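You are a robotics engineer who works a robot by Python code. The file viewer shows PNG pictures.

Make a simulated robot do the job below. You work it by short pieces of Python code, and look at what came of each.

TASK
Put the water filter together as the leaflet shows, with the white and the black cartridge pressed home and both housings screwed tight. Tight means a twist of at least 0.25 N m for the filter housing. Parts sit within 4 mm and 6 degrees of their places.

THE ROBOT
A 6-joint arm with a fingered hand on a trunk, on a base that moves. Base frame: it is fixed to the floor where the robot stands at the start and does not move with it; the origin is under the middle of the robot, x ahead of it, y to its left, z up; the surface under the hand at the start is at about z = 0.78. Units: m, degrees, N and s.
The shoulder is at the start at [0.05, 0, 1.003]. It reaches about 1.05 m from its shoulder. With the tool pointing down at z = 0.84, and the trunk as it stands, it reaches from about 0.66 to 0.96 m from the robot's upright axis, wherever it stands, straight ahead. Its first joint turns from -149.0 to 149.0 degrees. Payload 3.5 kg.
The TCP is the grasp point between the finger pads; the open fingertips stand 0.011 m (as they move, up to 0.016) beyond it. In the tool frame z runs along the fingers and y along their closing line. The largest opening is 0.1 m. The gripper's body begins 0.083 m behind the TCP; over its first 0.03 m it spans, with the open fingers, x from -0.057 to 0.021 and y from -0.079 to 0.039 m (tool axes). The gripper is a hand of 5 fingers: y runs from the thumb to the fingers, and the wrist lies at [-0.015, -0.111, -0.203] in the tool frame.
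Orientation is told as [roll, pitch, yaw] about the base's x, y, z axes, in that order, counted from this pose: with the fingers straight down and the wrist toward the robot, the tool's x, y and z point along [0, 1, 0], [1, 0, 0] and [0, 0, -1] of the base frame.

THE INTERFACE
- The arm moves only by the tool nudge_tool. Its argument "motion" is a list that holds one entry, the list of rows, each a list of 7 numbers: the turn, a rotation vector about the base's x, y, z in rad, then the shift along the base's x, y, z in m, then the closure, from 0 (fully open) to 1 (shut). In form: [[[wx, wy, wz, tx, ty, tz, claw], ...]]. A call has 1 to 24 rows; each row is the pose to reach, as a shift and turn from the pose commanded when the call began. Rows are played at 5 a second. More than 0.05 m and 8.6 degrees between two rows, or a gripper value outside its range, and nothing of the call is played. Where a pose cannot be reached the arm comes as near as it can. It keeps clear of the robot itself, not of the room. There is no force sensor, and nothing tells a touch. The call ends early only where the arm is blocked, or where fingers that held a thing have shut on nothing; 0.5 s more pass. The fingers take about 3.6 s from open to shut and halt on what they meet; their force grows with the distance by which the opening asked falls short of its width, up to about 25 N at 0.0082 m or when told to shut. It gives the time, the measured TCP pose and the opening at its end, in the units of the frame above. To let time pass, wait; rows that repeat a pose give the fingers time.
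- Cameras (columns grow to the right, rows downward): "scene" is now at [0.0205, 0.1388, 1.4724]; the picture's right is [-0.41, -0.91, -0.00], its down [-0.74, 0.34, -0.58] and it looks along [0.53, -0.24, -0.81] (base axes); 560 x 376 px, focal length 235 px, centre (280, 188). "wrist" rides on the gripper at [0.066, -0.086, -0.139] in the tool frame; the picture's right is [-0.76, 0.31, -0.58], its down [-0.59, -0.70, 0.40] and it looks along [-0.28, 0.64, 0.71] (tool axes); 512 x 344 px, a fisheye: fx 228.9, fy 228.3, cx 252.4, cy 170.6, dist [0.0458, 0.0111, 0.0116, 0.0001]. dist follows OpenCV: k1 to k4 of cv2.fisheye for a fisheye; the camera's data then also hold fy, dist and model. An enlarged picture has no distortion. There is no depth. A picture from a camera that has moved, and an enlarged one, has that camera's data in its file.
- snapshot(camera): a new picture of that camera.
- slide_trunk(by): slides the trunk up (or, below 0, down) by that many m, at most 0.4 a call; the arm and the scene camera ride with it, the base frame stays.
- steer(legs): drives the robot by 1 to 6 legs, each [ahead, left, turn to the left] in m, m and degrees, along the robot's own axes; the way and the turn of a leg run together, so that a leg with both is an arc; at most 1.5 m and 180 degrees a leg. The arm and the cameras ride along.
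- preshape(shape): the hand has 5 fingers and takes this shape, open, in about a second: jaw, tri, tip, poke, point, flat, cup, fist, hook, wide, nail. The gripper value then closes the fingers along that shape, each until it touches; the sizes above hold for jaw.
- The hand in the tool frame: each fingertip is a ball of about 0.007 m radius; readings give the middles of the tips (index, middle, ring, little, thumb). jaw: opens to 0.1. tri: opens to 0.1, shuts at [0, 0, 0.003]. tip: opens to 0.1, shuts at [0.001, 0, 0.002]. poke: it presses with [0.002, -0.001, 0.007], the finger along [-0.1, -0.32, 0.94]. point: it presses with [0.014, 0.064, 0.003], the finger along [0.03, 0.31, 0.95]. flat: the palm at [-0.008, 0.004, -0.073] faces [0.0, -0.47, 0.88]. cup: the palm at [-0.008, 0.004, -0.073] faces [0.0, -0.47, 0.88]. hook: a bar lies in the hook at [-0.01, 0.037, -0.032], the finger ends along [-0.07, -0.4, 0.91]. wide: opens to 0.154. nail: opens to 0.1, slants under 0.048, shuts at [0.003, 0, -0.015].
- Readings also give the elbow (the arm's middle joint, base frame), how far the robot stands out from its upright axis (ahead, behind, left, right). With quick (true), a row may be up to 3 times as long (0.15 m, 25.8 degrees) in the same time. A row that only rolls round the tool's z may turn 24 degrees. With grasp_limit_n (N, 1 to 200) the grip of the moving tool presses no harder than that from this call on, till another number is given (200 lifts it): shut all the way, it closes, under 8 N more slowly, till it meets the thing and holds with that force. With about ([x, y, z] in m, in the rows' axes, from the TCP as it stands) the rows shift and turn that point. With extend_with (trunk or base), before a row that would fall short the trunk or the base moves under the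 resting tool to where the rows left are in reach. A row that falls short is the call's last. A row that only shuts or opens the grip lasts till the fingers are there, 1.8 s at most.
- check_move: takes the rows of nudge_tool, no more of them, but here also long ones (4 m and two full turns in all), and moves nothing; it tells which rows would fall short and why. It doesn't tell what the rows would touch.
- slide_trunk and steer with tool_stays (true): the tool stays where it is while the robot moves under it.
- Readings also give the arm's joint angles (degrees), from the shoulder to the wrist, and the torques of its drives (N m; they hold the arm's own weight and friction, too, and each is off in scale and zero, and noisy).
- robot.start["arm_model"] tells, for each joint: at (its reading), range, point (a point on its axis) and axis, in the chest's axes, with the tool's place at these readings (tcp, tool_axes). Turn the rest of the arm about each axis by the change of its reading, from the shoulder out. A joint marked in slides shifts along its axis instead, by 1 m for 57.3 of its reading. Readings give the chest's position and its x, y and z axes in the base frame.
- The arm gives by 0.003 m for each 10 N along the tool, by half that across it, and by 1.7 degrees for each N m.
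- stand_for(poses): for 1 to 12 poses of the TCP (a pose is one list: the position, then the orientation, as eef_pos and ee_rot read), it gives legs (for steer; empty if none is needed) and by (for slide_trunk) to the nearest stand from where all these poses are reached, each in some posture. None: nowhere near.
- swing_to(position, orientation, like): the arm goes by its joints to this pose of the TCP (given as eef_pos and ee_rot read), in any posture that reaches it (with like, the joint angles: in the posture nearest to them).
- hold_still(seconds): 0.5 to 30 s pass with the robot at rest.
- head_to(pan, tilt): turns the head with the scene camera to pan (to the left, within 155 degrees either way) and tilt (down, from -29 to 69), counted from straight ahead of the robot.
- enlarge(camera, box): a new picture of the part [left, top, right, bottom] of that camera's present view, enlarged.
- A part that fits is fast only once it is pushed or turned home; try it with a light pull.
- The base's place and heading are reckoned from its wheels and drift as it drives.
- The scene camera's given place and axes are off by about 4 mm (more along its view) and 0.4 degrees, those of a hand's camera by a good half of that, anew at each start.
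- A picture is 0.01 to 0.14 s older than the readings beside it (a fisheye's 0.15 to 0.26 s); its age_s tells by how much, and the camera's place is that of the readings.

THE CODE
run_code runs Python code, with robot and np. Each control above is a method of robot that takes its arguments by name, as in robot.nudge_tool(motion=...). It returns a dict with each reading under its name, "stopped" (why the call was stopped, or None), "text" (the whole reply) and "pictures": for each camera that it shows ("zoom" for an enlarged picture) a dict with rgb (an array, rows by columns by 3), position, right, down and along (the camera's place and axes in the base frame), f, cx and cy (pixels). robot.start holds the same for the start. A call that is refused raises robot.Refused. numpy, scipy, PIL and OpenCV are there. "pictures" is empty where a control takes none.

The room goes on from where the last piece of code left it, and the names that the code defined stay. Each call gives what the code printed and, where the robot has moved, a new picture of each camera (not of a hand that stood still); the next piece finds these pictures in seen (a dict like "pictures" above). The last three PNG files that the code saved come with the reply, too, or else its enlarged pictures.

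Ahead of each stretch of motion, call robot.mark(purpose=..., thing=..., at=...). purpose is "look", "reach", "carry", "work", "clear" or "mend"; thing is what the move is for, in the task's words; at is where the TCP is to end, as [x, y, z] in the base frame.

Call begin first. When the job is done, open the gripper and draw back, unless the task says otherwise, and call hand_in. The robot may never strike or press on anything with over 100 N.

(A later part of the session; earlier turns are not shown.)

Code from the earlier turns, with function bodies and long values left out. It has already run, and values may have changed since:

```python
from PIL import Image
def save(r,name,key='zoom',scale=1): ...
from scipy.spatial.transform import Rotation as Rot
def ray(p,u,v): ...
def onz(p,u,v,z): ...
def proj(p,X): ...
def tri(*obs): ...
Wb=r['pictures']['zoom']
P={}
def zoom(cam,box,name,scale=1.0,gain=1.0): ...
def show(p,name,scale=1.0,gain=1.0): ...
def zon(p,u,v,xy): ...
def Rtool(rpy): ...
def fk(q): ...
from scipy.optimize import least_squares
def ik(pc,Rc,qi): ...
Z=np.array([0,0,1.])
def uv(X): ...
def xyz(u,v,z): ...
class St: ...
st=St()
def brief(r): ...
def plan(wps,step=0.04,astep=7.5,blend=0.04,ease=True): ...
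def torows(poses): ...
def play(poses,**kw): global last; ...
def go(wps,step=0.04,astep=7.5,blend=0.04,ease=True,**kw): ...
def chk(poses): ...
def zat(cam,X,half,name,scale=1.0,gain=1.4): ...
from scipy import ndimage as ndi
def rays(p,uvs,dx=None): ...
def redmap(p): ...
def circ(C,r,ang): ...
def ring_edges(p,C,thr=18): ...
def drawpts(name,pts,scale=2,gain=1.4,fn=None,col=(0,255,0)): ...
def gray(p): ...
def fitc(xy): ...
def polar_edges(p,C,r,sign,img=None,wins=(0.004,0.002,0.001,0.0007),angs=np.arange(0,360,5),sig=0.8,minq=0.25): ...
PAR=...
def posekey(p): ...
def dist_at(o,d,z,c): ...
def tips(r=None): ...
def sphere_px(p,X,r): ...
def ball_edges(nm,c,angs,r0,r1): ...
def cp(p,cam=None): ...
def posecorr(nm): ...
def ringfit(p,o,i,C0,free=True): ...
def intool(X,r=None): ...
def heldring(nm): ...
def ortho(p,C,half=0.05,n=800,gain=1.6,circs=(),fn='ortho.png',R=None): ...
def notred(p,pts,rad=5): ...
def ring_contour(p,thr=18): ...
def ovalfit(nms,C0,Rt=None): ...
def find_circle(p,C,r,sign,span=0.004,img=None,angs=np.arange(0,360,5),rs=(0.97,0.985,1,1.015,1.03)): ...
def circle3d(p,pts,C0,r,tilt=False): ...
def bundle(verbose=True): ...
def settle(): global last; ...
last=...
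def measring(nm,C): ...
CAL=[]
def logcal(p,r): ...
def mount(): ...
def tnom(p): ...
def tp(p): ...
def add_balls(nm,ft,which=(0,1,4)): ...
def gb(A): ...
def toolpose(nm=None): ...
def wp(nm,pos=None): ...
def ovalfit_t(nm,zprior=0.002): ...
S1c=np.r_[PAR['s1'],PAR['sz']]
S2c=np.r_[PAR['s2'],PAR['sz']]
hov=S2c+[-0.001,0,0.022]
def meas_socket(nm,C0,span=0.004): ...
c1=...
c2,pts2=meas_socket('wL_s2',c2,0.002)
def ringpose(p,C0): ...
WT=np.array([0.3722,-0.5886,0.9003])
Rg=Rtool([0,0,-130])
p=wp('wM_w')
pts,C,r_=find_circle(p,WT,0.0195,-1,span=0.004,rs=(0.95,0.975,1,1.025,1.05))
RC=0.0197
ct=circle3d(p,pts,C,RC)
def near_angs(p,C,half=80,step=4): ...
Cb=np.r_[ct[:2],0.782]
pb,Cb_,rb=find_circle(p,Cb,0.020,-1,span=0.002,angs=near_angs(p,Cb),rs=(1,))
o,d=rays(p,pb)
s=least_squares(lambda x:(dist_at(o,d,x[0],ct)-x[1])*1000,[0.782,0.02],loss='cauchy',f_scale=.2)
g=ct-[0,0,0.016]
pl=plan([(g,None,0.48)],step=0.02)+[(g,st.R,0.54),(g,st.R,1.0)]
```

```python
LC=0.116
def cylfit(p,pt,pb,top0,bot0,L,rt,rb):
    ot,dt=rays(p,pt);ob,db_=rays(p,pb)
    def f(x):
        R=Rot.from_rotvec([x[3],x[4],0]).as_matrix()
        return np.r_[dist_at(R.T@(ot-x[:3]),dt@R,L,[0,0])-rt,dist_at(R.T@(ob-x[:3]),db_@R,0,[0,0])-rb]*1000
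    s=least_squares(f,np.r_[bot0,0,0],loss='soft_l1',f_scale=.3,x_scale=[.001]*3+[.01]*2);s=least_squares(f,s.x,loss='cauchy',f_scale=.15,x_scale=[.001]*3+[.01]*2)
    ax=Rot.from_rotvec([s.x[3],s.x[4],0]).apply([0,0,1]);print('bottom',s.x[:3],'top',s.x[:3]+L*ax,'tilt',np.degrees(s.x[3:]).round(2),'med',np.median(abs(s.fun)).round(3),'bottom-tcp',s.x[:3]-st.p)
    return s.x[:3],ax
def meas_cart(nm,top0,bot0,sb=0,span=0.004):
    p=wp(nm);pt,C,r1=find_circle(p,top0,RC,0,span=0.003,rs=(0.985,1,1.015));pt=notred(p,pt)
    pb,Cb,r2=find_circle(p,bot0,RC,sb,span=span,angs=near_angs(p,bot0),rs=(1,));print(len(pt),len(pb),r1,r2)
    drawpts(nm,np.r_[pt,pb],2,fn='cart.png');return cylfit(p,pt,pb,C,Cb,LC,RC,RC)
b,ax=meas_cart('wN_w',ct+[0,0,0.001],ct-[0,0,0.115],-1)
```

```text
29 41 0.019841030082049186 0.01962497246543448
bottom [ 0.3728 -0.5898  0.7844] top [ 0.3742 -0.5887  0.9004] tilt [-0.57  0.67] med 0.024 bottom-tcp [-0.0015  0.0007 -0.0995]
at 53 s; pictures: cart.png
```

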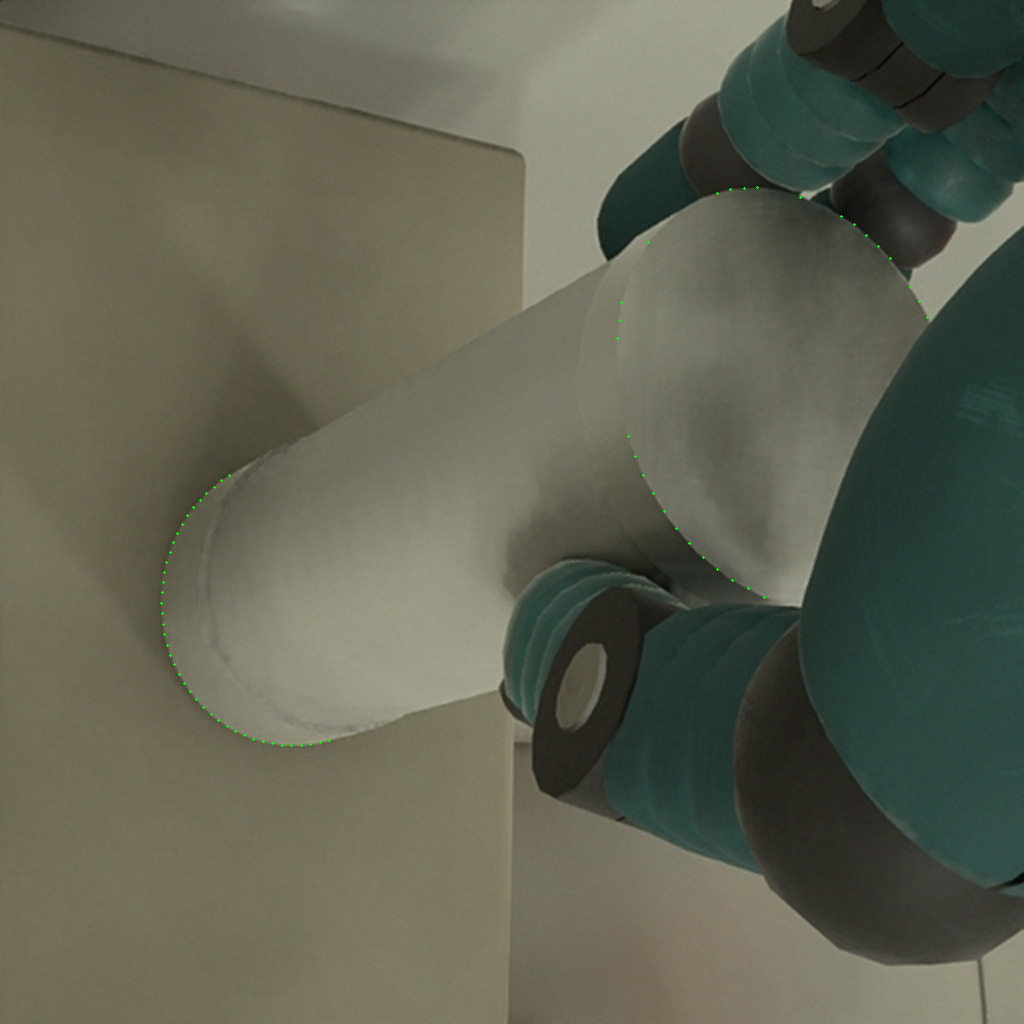

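```python
S1c=np.array([0.5401,-0.2789,0.828]);S2c=np.array([0.5124,-0.3694,0.828])
def upright(ax):
    w=np.cross(ax,Z);return Rot.from_rotvec(w).as_matrix()
dR=upright(ax);Rn=dR@st.R;rel=dR@(b-st.p)
hov=S1c+[0,0,0.02]-rel
robot.mark(purpose='carry',thing='white cartridge',at=(hov-[0,0,0.036]).tolist())
pl=plan([(st.p+[0,0,0.05],None,None),(xyz(0.54,-0.40,0.965),Rn,None),(xyz(0.555,-0.24,0.97),None,None),(hov+[0,0,0.018],None,None),(hov,None,None)],step=0.03,blend=0.02)
if chk(pl): play(pl);settle()
zat('wrist',st.p-[0,0,0.04],66,'wO_w',1.5);logcal(P['wO_w'],last)
b,ax=meas_cart('wO_w',st.p+rel+[0,0,LC],st.p+rel,0)
zat('wrist',S1c,32,'wO_s1',1.5);c1,_=meas_socket('wO_s1',S1c,0.003)
zat('wrist',S2c,32,'wO_s2',1);c2,_=meas_socket('wO_s2',S2c,0.003)
Image.open('cart.png').save('cart.png');Image.open('wO_s1_o.png').save('wO_s1_o.png')
```

```text
n 16 ok False min [  16.2   79.8    0.    -0.   -37.5 -100.    83.2] max [ 54.5  86.7   0.    4.6 -33.1 -73.3 112.9]
32 41 0.01992096454941724 0.019662369492869727
bottom [ 0.3728 -0.5899  0.7845] top [ 0.3741 -0.5887  0.9005] tilt [-0.58  0.67] med 0.02 bottom-tcp [-0.0015  0.0006 -0.0994]
wO_s1 out of view 136.8270363695866 622.0646234896635
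Traceback (most recent call last):
  File "code41", line 11, in <module>
    zat('wrist',S1c,32,'wO_s1',1.5);c1,_=meas_socket('wO_s1',S1c,0.003)
                                         ~~~~~~~~~~~^^^^^^^^^^^^^^^^^^^
  File "code35", line 7, in meas_socket
    p=wp(nm);pts,C,r_=find_circle(p,C0,0.0211,1,span=span);pts=notred(p,pts);c=circle3d(p,pts,C,PAR['sr'][0]);print(nm,'socket',c,'n',len(pts),'rel',(c-st.p));drawpts(nm,pts,1);return c,pts
  File "code32", line 34, in wp
    _,R=toolpose(nm);q=tp(nm);q['position']=(st.p if pos is None else pos)+R@q['position']
        ~~~~~~~~^^^^
  File "code32", line 30, in toolpose
    p=P[nm];t,Rm=mount();R=Rot.from_matrix(np.c_[p['right'],p['down'],p['along']]@Rm.T).as_matrix();ps.append(np.array(p['position'])-R@t);Rs.append(R)
      ~^^^^
KeyError: 'wO_s1'
at 53 s; pictures: wO_w.png, cart.png
```

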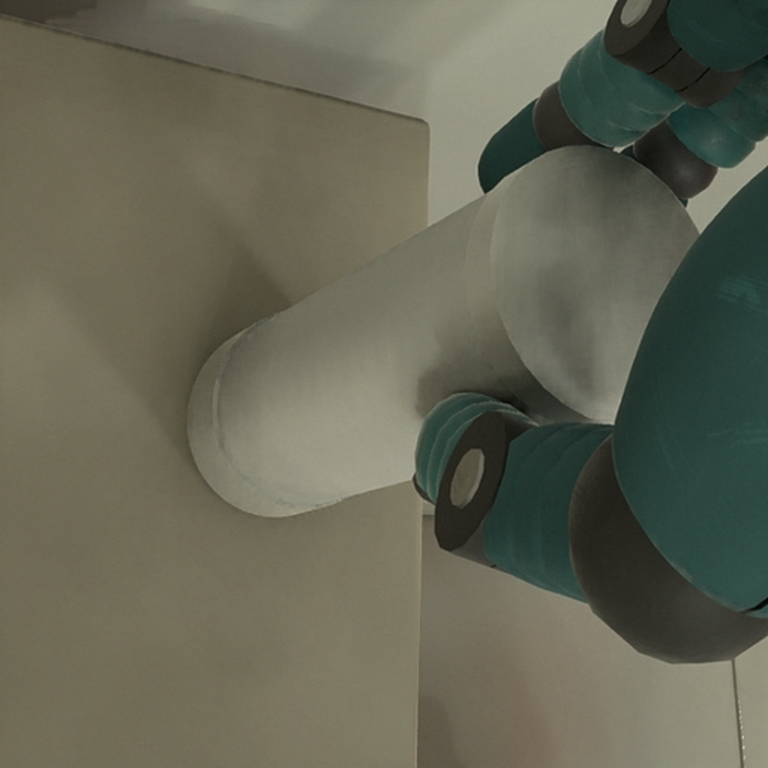

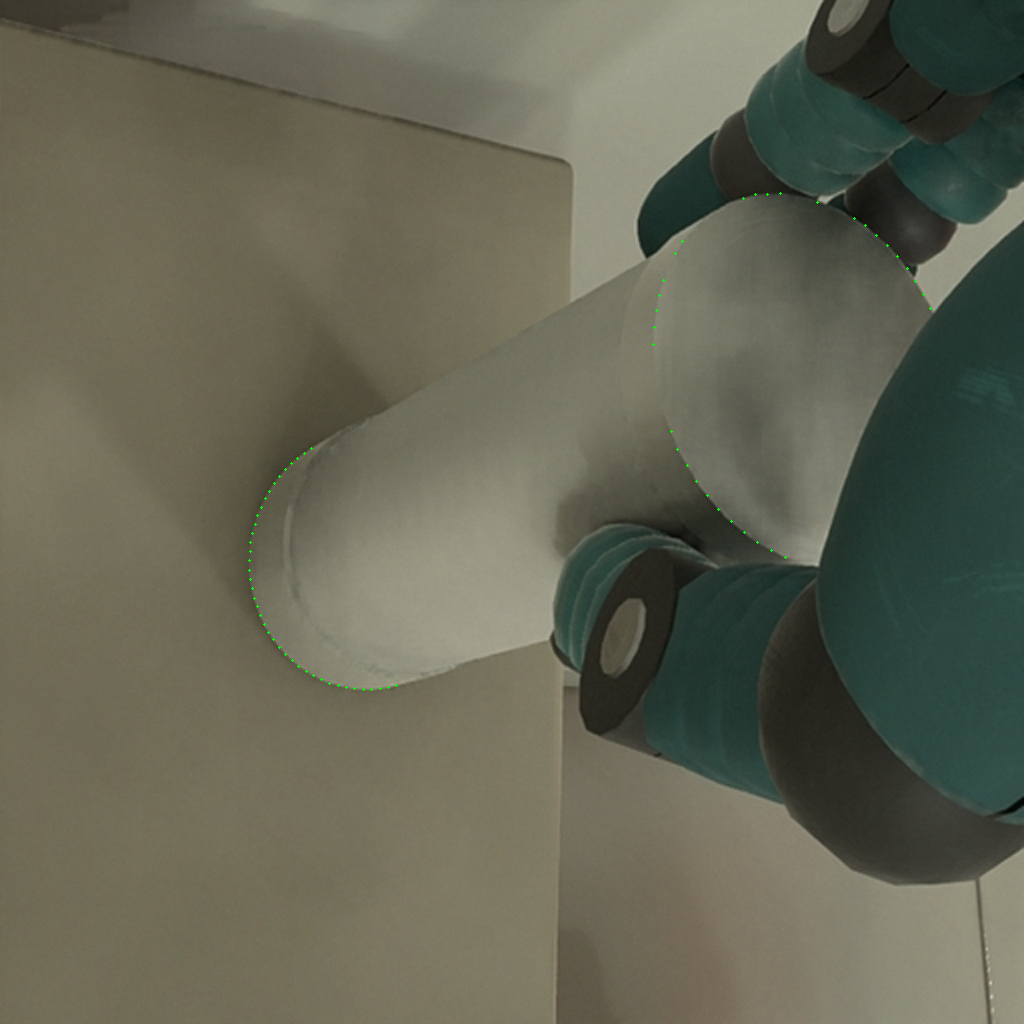

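```python
CAL.pop()
def Rz(a): return Rot.from_euler('z',a,degrees=True).as_matrix()
def run(pl,wait=True,**kw):
    assert chk(pl),'out of reach'
    r=play(pl,**kw)
    if wait: settle()
dR=Rz(-15)@upright(ax);Rn=dR@st.R;rel=dR@(b-st.p)
hov=S1c+[0,0,0.02]-rel
robot.mark(purpose='carry',thing='white cartridge',at=(hov-[0,0,0.036]).tolist())
run(plan([(st.p+[0,0,0.05],None,None),(xyz(0.54,-0.40,0.965),Rz(7)@Rn,None),(xyz(0.56,-0.24,0.97),Rn,None),(hov+[0,0,0.018],None,None),(hov,None,None)],step=0.03,blend=0.02))
zat('wrist',st.p-[0,0,0.04],66,'wO_w',1.5);logcal(P['wO_w'],last)
b,ax=meas_cart('wO_w',st.p+rel+[0,0,LC],st.p+rel,0)
zat('wrist',S2c,32,'wO_s2',1);c2,_=meas_socket('wO_s2',S2c,0.003)
zat('wrist',S1c,32,'wO_s1',1.5);c1,_=meas_socket('wO_s1',S1c,0.003)
Image.open('cart.png').save('cart.png')
```

```text
n 16 ok True min [  17.4   79.8    0.     1.8  -37.5 -107.4   83.2] max [ 54.5  86.9   0.    4.6 -29.2 -73.3 124.8]
t 56.3 pos [0.54, -0.2803, 0.9474] rot [0.0, 0.9, -144.7] w 0.0246 stopped None
 q [17.3, 84.7, 0.0, 3.0, -29.2, -106.4, 124.6] tau [1.2, 15.97, -0.07, -3.39, -0.63, -0.01, 0.09]  meas-cmd mm [-0.   0.3 -0. ] deg [0.1 0.1 0.3]
t 56.8 pos [0.5399, -0.2804, 0.9475] rot [0.0, 1.0, -144.7] w 0.0246 stopped None
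 q [17.3, 84.7, 0.0, 3.0, -29.1, -106.4, 124.5] tau [1.17, 15.96, -0.11, -3.73, -0.72, -0.06, 0.15]  meas-cmd mm [-0.1  0.2  0.1] deg [ 0.2 -0.   0.3]
28 25 0.01980946558462682 0.0196661660927637
bottom [ 0.5398 -0.2792  0.8481] top [ 0.5406 -0.2788  0.9641] tilt [-0.18  0.38] med 0.023 bottom-tcp [-0.0002  0.0014 -0.0994]
wO_s2 socket [ 0.512  -0.3688  0.8284] n 67 rel [-0.0281 -0.0882 -0.1191]
wO_s1 socket [ 0.5397 -0.2782  0.8285] n 42 rel [-0.0004  0.0024 -0.1189]
at 57 s; pictures: scene, wrist, wO_s1.png, wO_s1_o.png, cart.png
```

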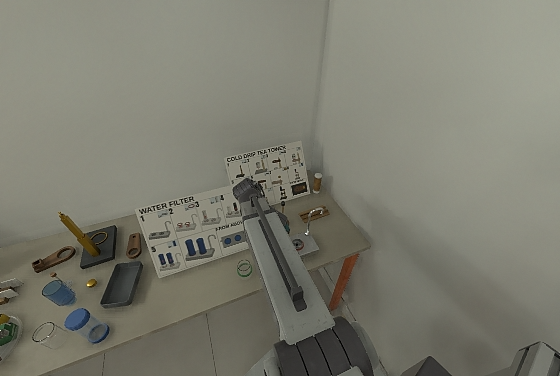

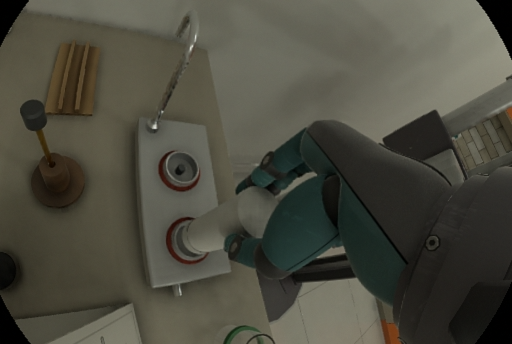

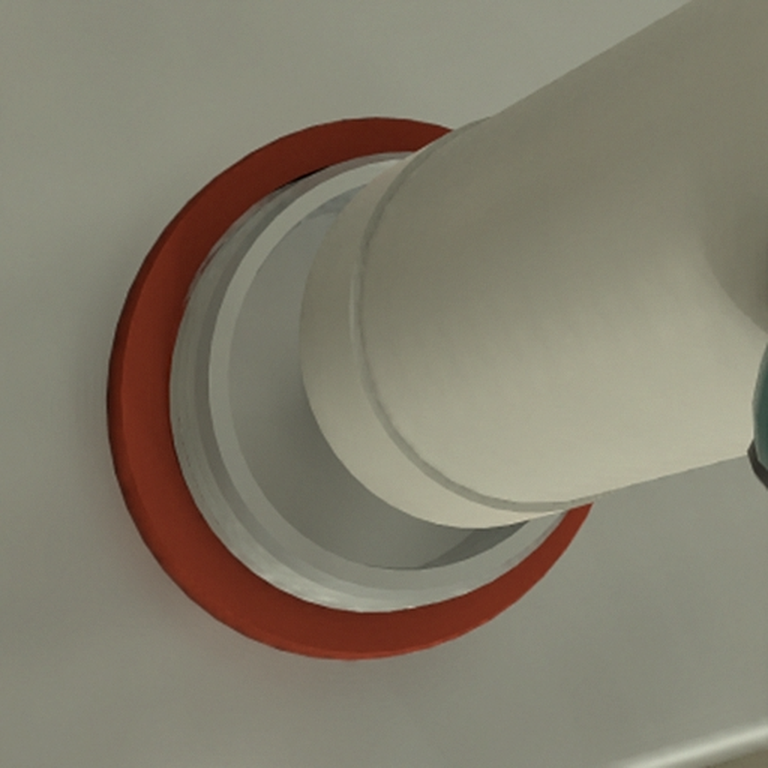

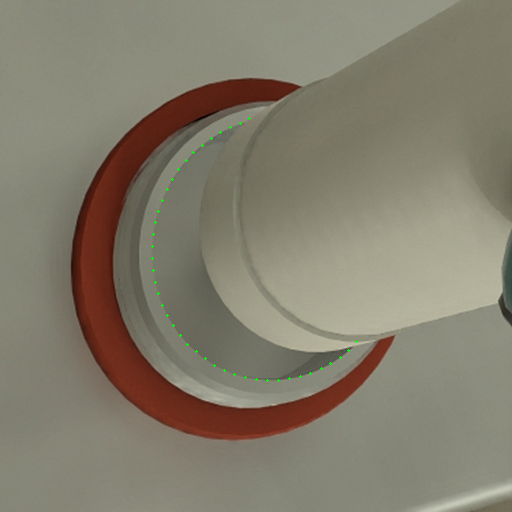

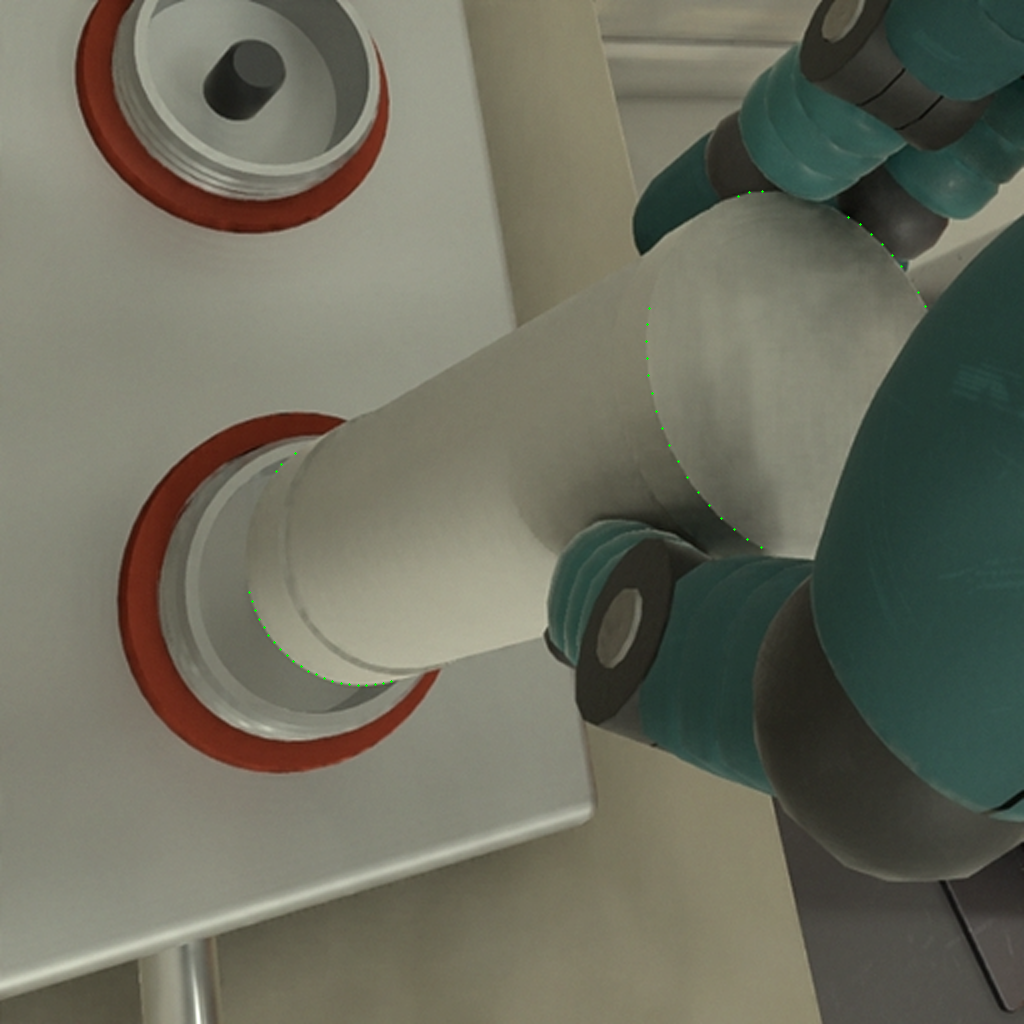

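```python
p=wp('wO_s2');m=ndi.gaussian_filter(gray(p),0.8);sc=[]
for z in np.arange(0.804,0.822,0.0003):
    a=np.radians(near_angs(p,c2,50)+180);px=proj(p,np.r_[circ(np.r_[c2[:2],z+0.0006],0.0211,a),circ(np.r_[c2[:2],z-0.0006],0.0211,a)]);v=ndi.map_coordinates(m,[px[:,1],px[:,0]],order=1).reshape(2,-1);sc.append((abs(v[0]-v[1]).mean(),z))
print('socket floor',max(sc))
def jac(q):
    J=[];p0,R0,_=fk(q)
    for i in(0,1,3,4,5,6):
        qq=np.array(q,float);qq[i]+=0.01;p1,R1,_=fk(qq);J.append(np.r_[p1-p0,Rot.from_matrix(R1@R0.T).as_rotvec()]/np.radians(0.01))
    return np.array(J)
SIG=np.array([0.3,0.35,0.25,0.06,0.06,0.04])
def tau(r=None): return np.array((r or last)['joint torques'])[[0,1,3,4,5,6]]
def wrench(t0,r=None):
    r=r or last;J=jac(np.array(r['joint angles']));d=tau(r)-t0
    A=np.r_[J/SIG[:,None],np.diag(1/np.array([15,15,30,1,1,1.]))];w=-np.linalg.lstsq(A,np.r_[d/SIG,np.zeros(6)],rcond=None)[0]
    print(' on hand F',w[:3].round(1),'M',w[3:].round(2));return w
t0=tau()
rel=b-st.p;home=np.r_[c1[:2],0.8125]-rel
robot.mark(purpose='work',thing='white cartridge',at=(home-[0,0,0.004]).tolist())
play([(home+[0,0,h],st.R,1.0) for h in(0.028,0.021,0.016,0.012,0.008,0.004,0.0)]);settle();wrench(t0)
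zat('wrist',st.p-[0,0,0.04],66,'wP_w',1.5)
def meas_top(nm,top0):
    p=wp(nm);pt,C,r1=find_circle(p,top0,RC,0,span=0.004,rs=(0.97,0.985,1,1.015,1.03));pt=notred(p,pt);c=circle3d(p,pt,C,RC);drawpts(nm,pt,2,fn='cart.png');return c
tpz=meas_top('wP_w',st.p+rel+[0,0,LC])
zat('wrist',S2c,35,'wP_s2',1);c2,_=meas_socket('wP_s2',S2c,0.003);print('top',tpz,'top over rim',tpz[2]-c2[2],'top over tcp',tpz[2]-st.p[2])
zat('wrist',S1c,32,'wP_s1',1.5);Image.open('cart.png').save('cart.png')
```

```text
socket floor (np.float64(9.989165959639514), np.float64(0.8117999999999992))
t 58.5 pos [0.5408, -0.2793, 0.9157] rot [0.1, 1.0, -144.7] w 0.0248 stopped None
 q [17.1, 81.3, 0.0, 3.2, -28.7, -103.4, 126.4] tau [0.58, 10.62, 0.14, -4.13, 0.24, 0.46, 0.01]  meas-cmd mm [0.9 0.2 3.8] deg [ 0.1 -0.1  0.3]
t 59.0 pos [0.5406, -0.2793, 0.9157] rot [0.1, 1.0, -144.7] w 0.0248 stopped None
 q [17.2, 81.3, 0.0, 3.2, -28.6, -103.4, 126.4] tau [1.0, 11.51, 0.21, -3.95, 0.18, 0.4, 0.05]  meas-cmd mm [0.7 0.2 3.8] deg [ 0.1 -0.1  0.3]
 on hand F [ 1.4 -0.8  9. ] M [ 0.1   0.28 -0.15]
wP_s2 socket [ 0.512  -0.369   0.8252] n 72 rel [-0.0279 -0.0895 -0.0867]
top [ 0.5417 -0.2779  0.9301] top over rim 0.10489472069369976 top over tcp 0.018207990602541524
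at 59 s; pictures: scene, wrist, wP_s2_o.png, wP_s1.png, cart.png
```

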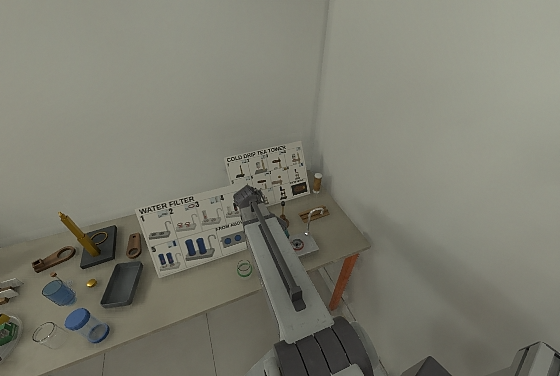

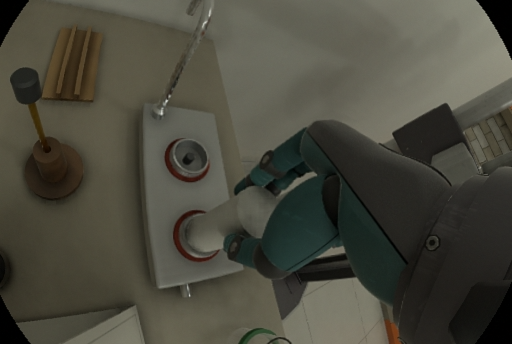

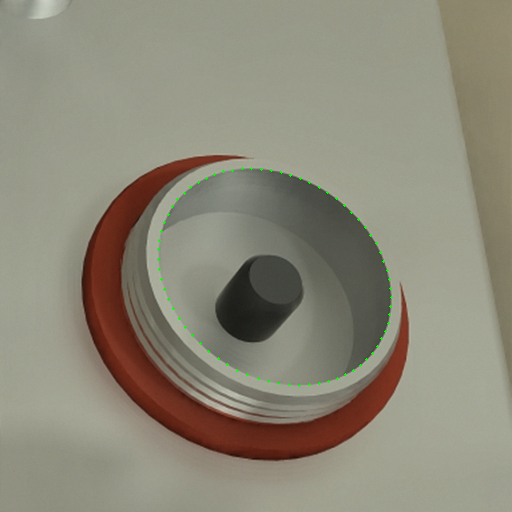

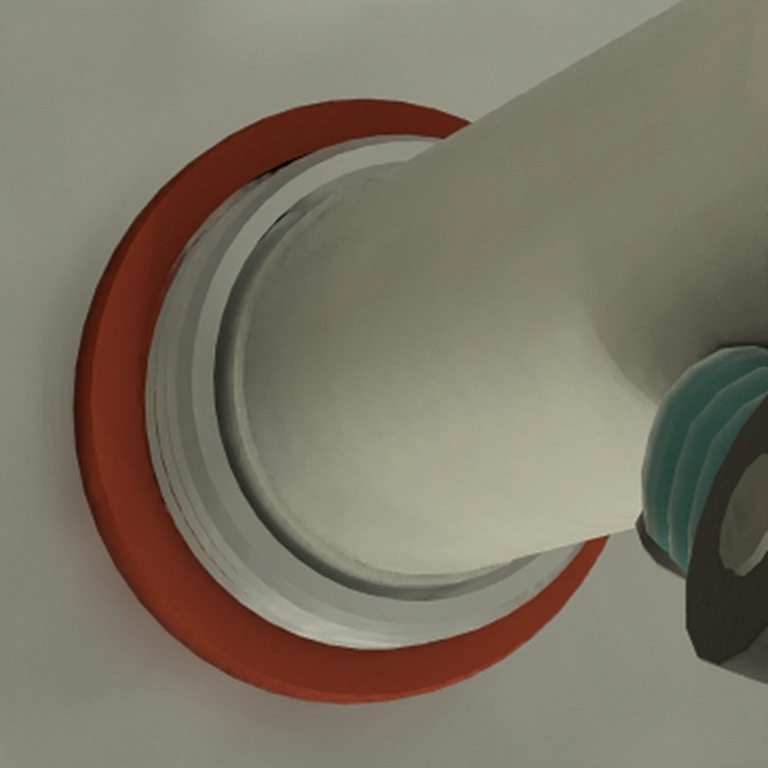

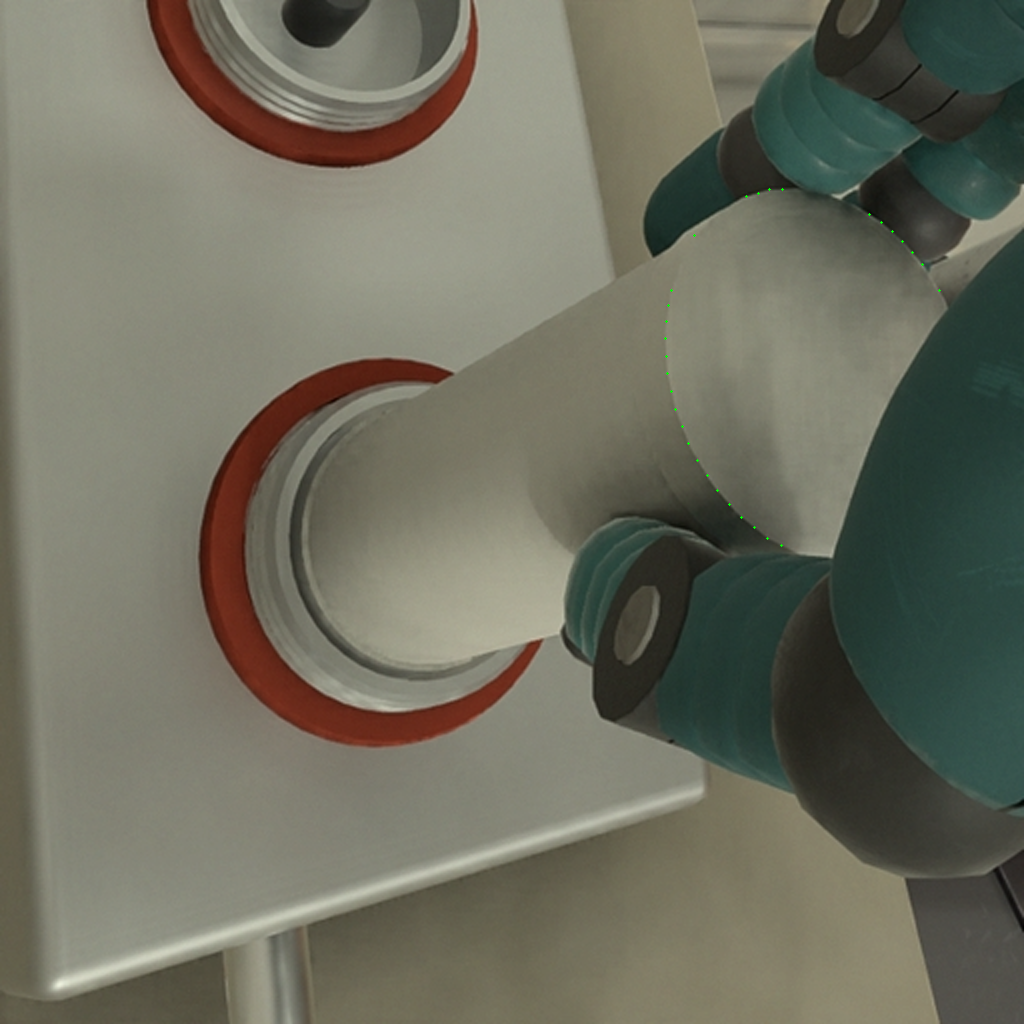

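```python
play([(home-[0,0,h],st.R,1.0) for h in(0.002,0.004,0.0055,0.007)]);settle();wrench(t0)
zat('wrist',st.p-[0,0,0.04],66,'wQ_w',1.5)
tpz=meas_top('wQ_w',st.p+rel+[0.001,0,LC+0.002])
zat('wrist',S2c,35,'wQ_s2',1);c2,_=meas_socket('wQ_s2',S2c-[0,0,0.003],0.003);print('top',tpz,'top over rim',tpz[2]-c2[2],'top over tcp',tpz[2]-st.p[2])
zat('wrist',S1c,32,'wQ_s1',1.5);Image.open('cart.png').save('cart.png')
```

```text
t 60.0 pos [0.5396, -0.2786, 0.9125] rot [0.2, 1.1, -144.7] w 0.0255 stopped None
 q [17.2, 80.9, 0.0, 3.2, -28.7, -103.0, 126.6] tau [0.61, 2.6, -0.26, -2.71, 2.01, 0.91, -0.19]  meas-cmd mm [-0.3  0.9  7.6] deg [ 0.1 -0.2  0.3]
t 60.5 pos [0.5397, -0.2797, 0.913] rot [0.2, 1.1, -144.6] w 0.0251 stopped None
 q [17.2, 81.0, 0.0, 3.3, -28.7, -103.0, 126.5] tau [-0.04, 3.48, 0.09, -3.8, 2.13, 0.61, -0.15]  meas-cmd mm [-0.2 -0.2  8.1] deg [ 0.1 -0.2  0.4]
 on hand F [ 2.9 -4.1 24.3] M [ 0.19  0.22 -0.1 ]
wQ_s2 socket [ 0.5119 -0.368   0.8205] n 72 rel [-0.028  -0.0885 -0.0844]
top [ 0.54   -0.2773  0.9231] top over rim 0.10260051224110223 top over tcp 0.01820675992674481
at 61 s; pictures: scene, wrist, wQ_s2_o.png, wQ_s1.png, cart.png
```

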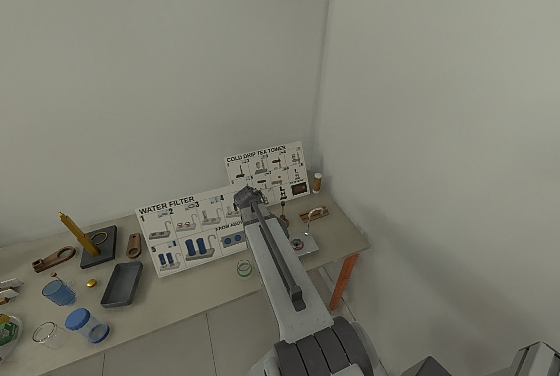

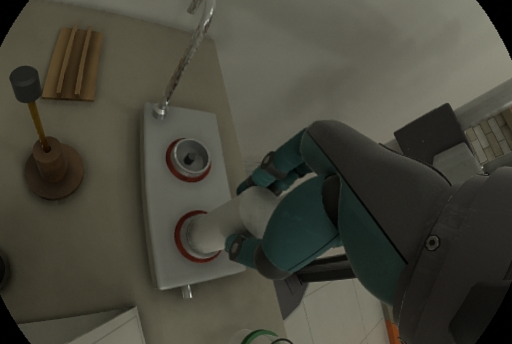

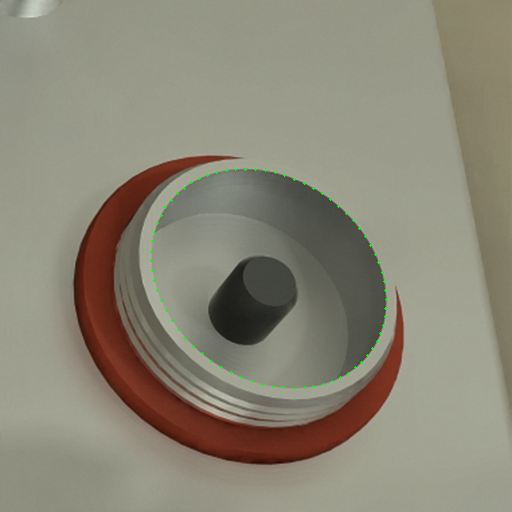

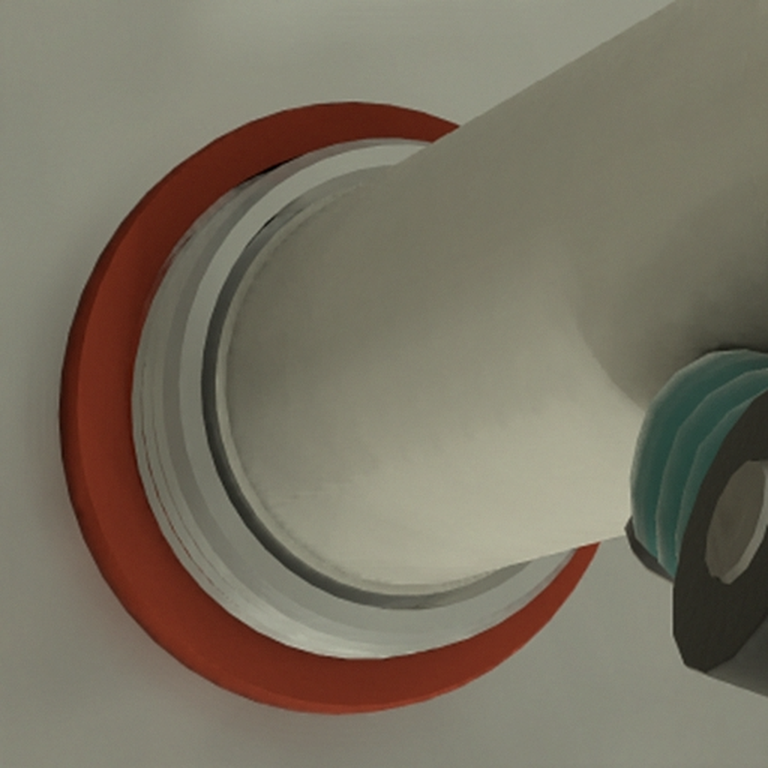

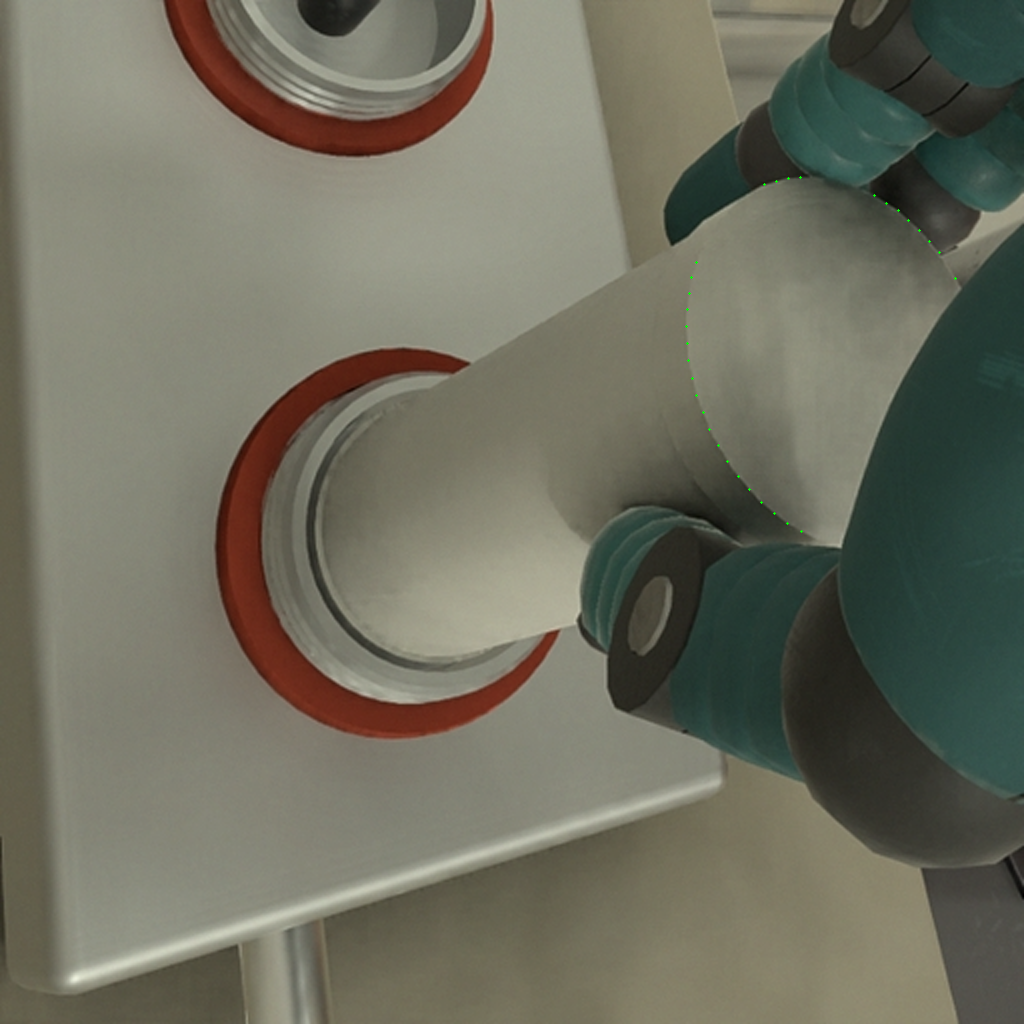

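```python
def top_tool(nm,c0=(0,0,-0.017)):
    p=tp(nm);pt,C,r1=find_circle(p,np.array(c0),RC,0,span=0.004,rs=(0.985,1,1.015));pt=notred(p,pt);return circle3d(p,pt,C,RC),C,r1
for nm in('wN_w','wO_w','wP_w','wQ_w'): print(nm,top_tool(nm))
ims=[ortho(tp(nm),np.array([0,0,0.088]),half=0.035,n=500) for nm in('wO_s1','wP_s1','wQ_s1')];Image.fromarray(np.hstack(ims)).save('o1.png')
ims=[ortho(tp(nm),np.array([0,0,-0.017]),half=0.035,n=500) for nm in('wO_w','wP_w','wQ_w')];Image.fromarray(np.hstack(ims)).save('ortho.png')
```

```text
wN_w (array([-0.0006, -0.0025, -0.0181]), array([-0.0012, -0.0018, -0.017 ]), np.float64(0.019902819327971836))
wO_w (array([-0.0001, -0.0034, -0.0189]), array([-0.0012, -0.002 , -0.017 ]), np.float64(0.02000520546411098))
wP_w (array([ 0.0006, -0.0041, -0.0201]), array([-0.001 , -0.0019, -0.017 ]), np.float64(0.020142015779269908))
wQ_w (array([-0.0008, -0.0031, -0.0201]), array([-0.0026, -0.0009, -0.017 ]), np.float64(0.020190913896088365))
at 61 s; pictures: o1.png, ortho.png
```

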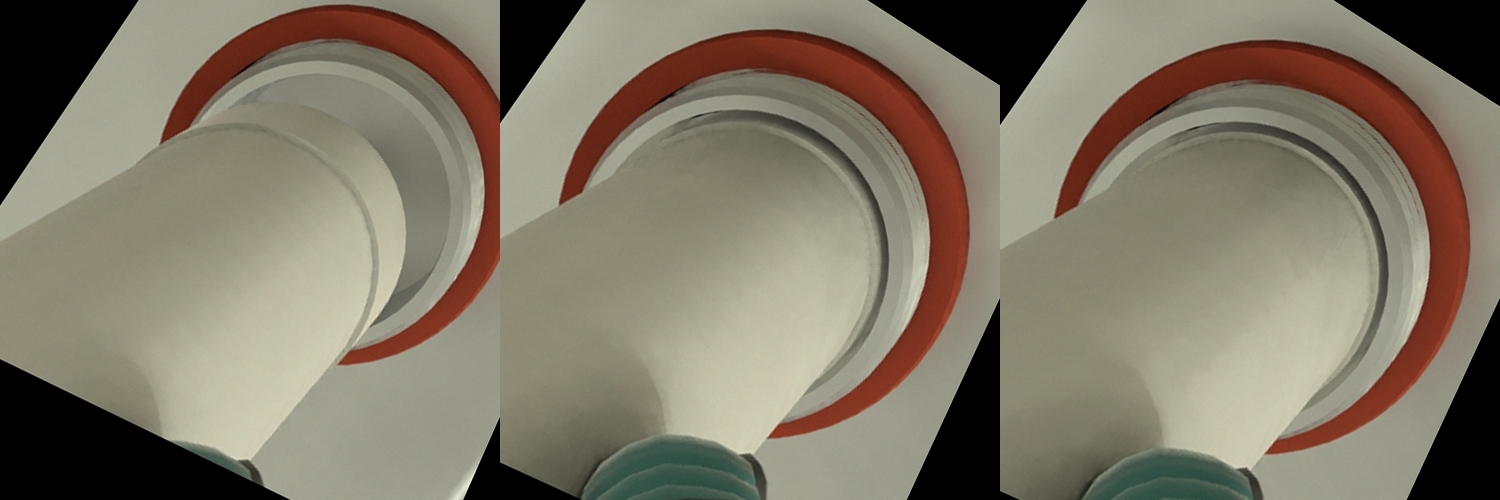

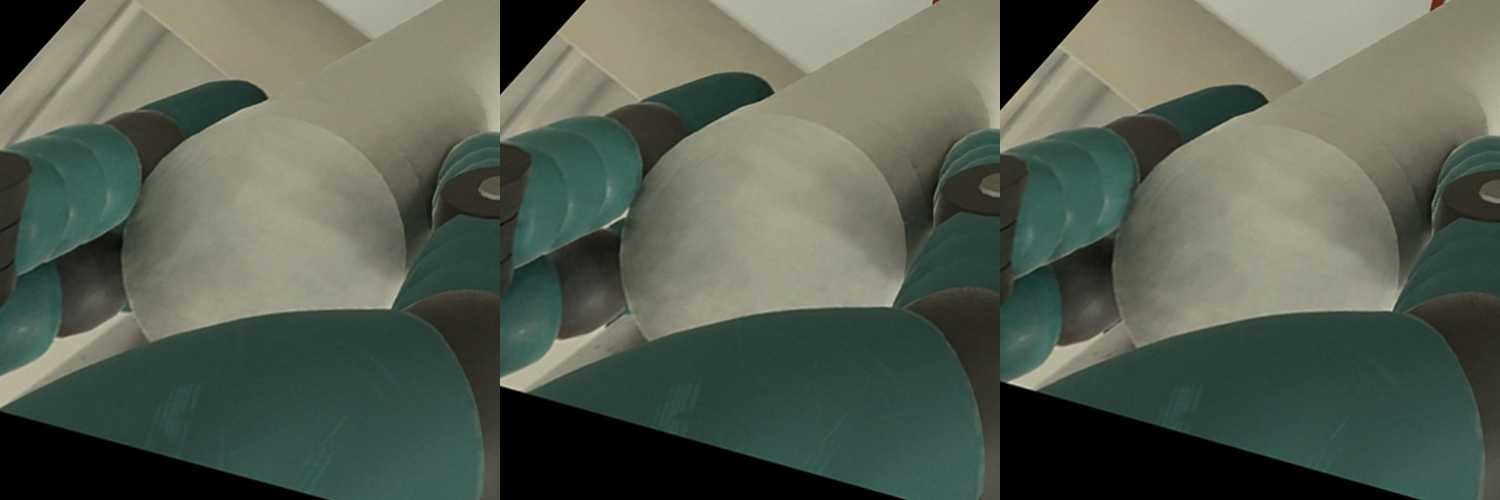

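```python
play([(home-[0,0,h],st.R,1.0) for h in(0.009,0.0105,0.012)]);settle();wrench(t0)
zat('wrist',st.p-[0,0,0.04],66,'wR_w',1.5);print(top_tool('wR_w',(-0.002,-0.001,-0.017)))
zat('wrist',S2c,35,'wR_s2',1);c2,_=meas_socket('wR_s2',S2c-[0,0,0.010],0.003)
zat('wrist',S1c,32,'wR_s1',1.5);show(P['wR_w'],'wR_w',1.5,1.4);print(last['fingertips'])
```

```text
t 61.4 pos [0.5389, -0.2798, 0.9126] rot [0.2, 1.0, -144.6] w 0.0267 stopped None
 q [17.2, 80.8, 0.0, 3.3, -28.8, -102.9, 126.6] tau [0.08, -2.19, -0.08, -3.68, 3.28, 0.99, -0.3]  meas-cmd mm [-1.  -0.3 12.7] deg [ 0.  -0.1  0.4]
t 61.9 pos [0.539, -0.2798, 0.9126] rot [0.2, 1.1, -144.6] w 0.0267 stopped None
 q [17.2, 80.8, 0.0, 3.3, -28.8, -102.9, 126.6] tau [-0.21, -2.24, -0.07, -2.68, 3.2, 0.97, -0.3]  meas-cmd mm [-0.9 -0.3 12.7] deg [ 0.1 -0.2  0.4]
 on hand F [ 3.5 -4.8 35.6] M [ 0.27  0.1  -0.12]
(array([-0.0009, -0.0031, -0.0207]), array([-0.003 , -0.0005, -0.017 ]), np.float64(0.020297924753019548))
wR_s2 socket [ 0.5122 -0.3676  0.8165] n 72 rel [-0.0277 -0.0881 -0.0834]
[[0.0079, 0.0189, 0.0035], [-0.0105, 0.0212, 0.0039], [-0.0236, -0.0192, -0.0546], [-0.0322, -0.017, -0.0635], [-0.0006, -0.0248, 0.0032]]
at 62 s; pictures: scene, wrist, wR_s2_o.png, wR_s1.png, wR_w.png
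```

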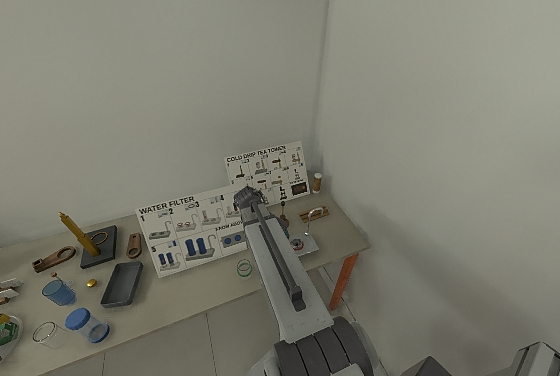

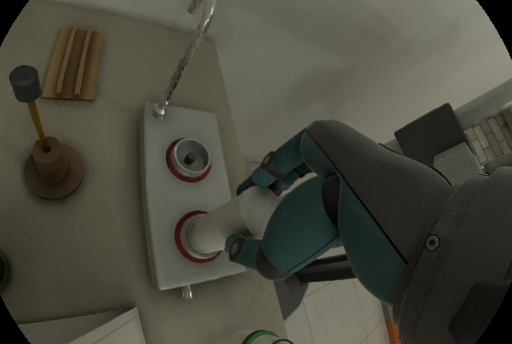

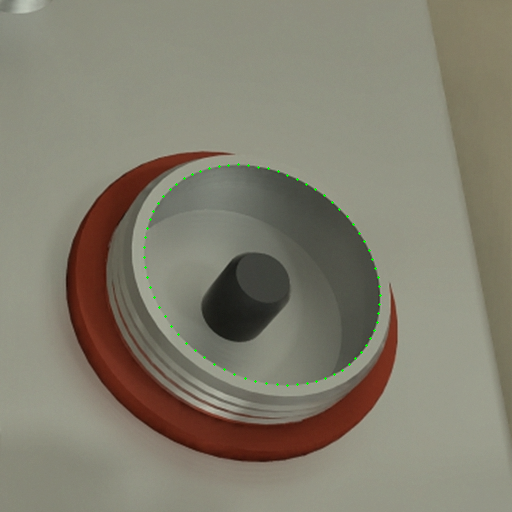

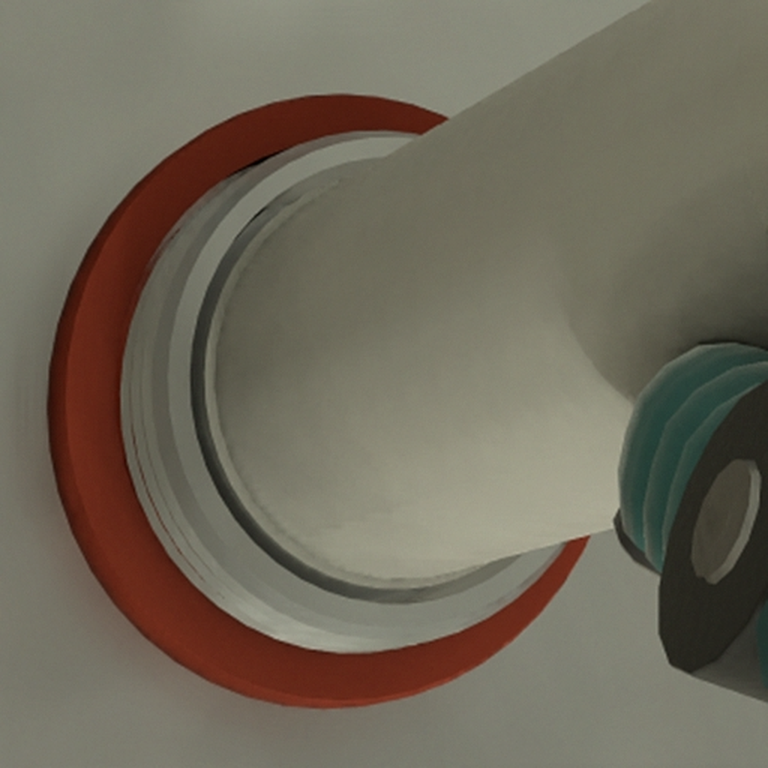

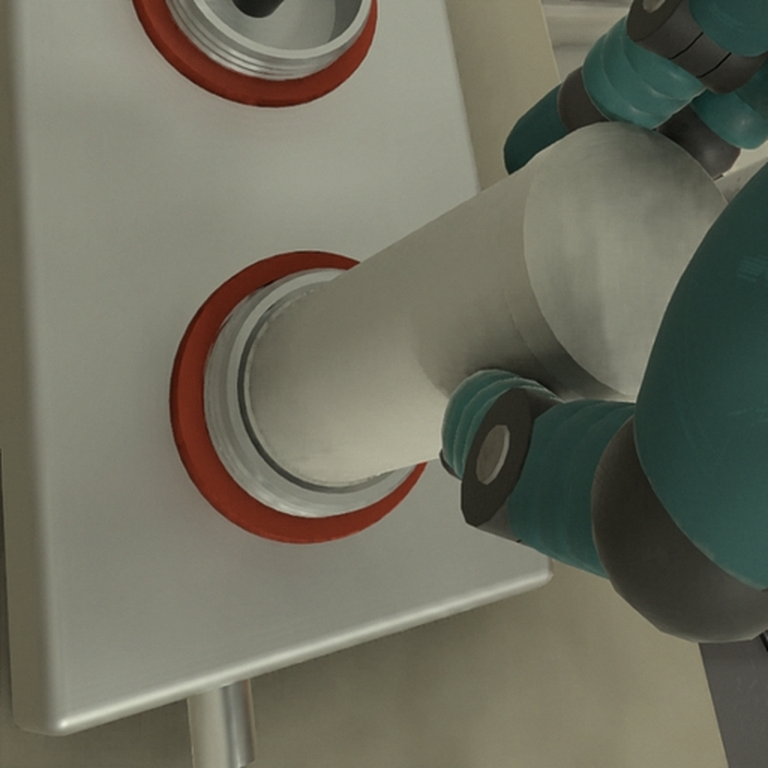

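```python
play([(np.r_[home[:2],z],st.R,1.0) for z in(0.907,0.9125,0.9155)]);settle();wrench(t0)
zat('wrist',st.p-[0,0,0.04],66,'wS_w',1.5);print(top_tool('wS_w',(-0.002,-0.001,-0.017)))
zat('wrist',S2c,35,'wS_s2',1);c2,_=meas_socket('wS_s2',S2c,0.003)
zat('wrist',S1c,32,'wS_s1',1.5);
```

```text
t 62.6 pos [0.5402, -0.2788, 0.914] rot [0.0, 0.9, -144.5] w 0.0252 stopped None
 q [17.1, 81.2, 0.0, 3.2, -28.6, -103.4, 126.4] tau [-0.1, 17.39, -0.34, -5.77, -0.51, -0.4, 0.12]  meas-cmd mm [ 0.3  0.7 -1.5] deg [0.1 0.1 0.5]
t 63.1 pos [0.5402, -0.2787, 0.914] rot [0.0, 0.9, -144.5] w 0.0251 stopped None
 q [17.1, 81.2, 0.0, 3.2, -28.7, -103.4, 126.4] tau [0.0, 16.76, -0.35, -5.98, -0.57, -0.36, 0.12]  meas-cmd mm [ 0.3  0.8 -1.5] deg [0.1 0.1 0.5]
 on hand F [ 1.1 -3.  -2.3] M [ 0.24  0.19 -0.15]
(array([-0.0012, -0.0035, -0.0193]), array([-0.0024, -0.0019, -0.017 ]), np.float64(0.020038033245981204))
wS_s2 socket [ 0.5116 -0.3691  0.8299] n 72 rel [-0.0283 -0.0896 -0.0856]
at 63 s; pictures: scene, wrist, wS_s2.png, wS_s2_o.png, wS_s1.png
```

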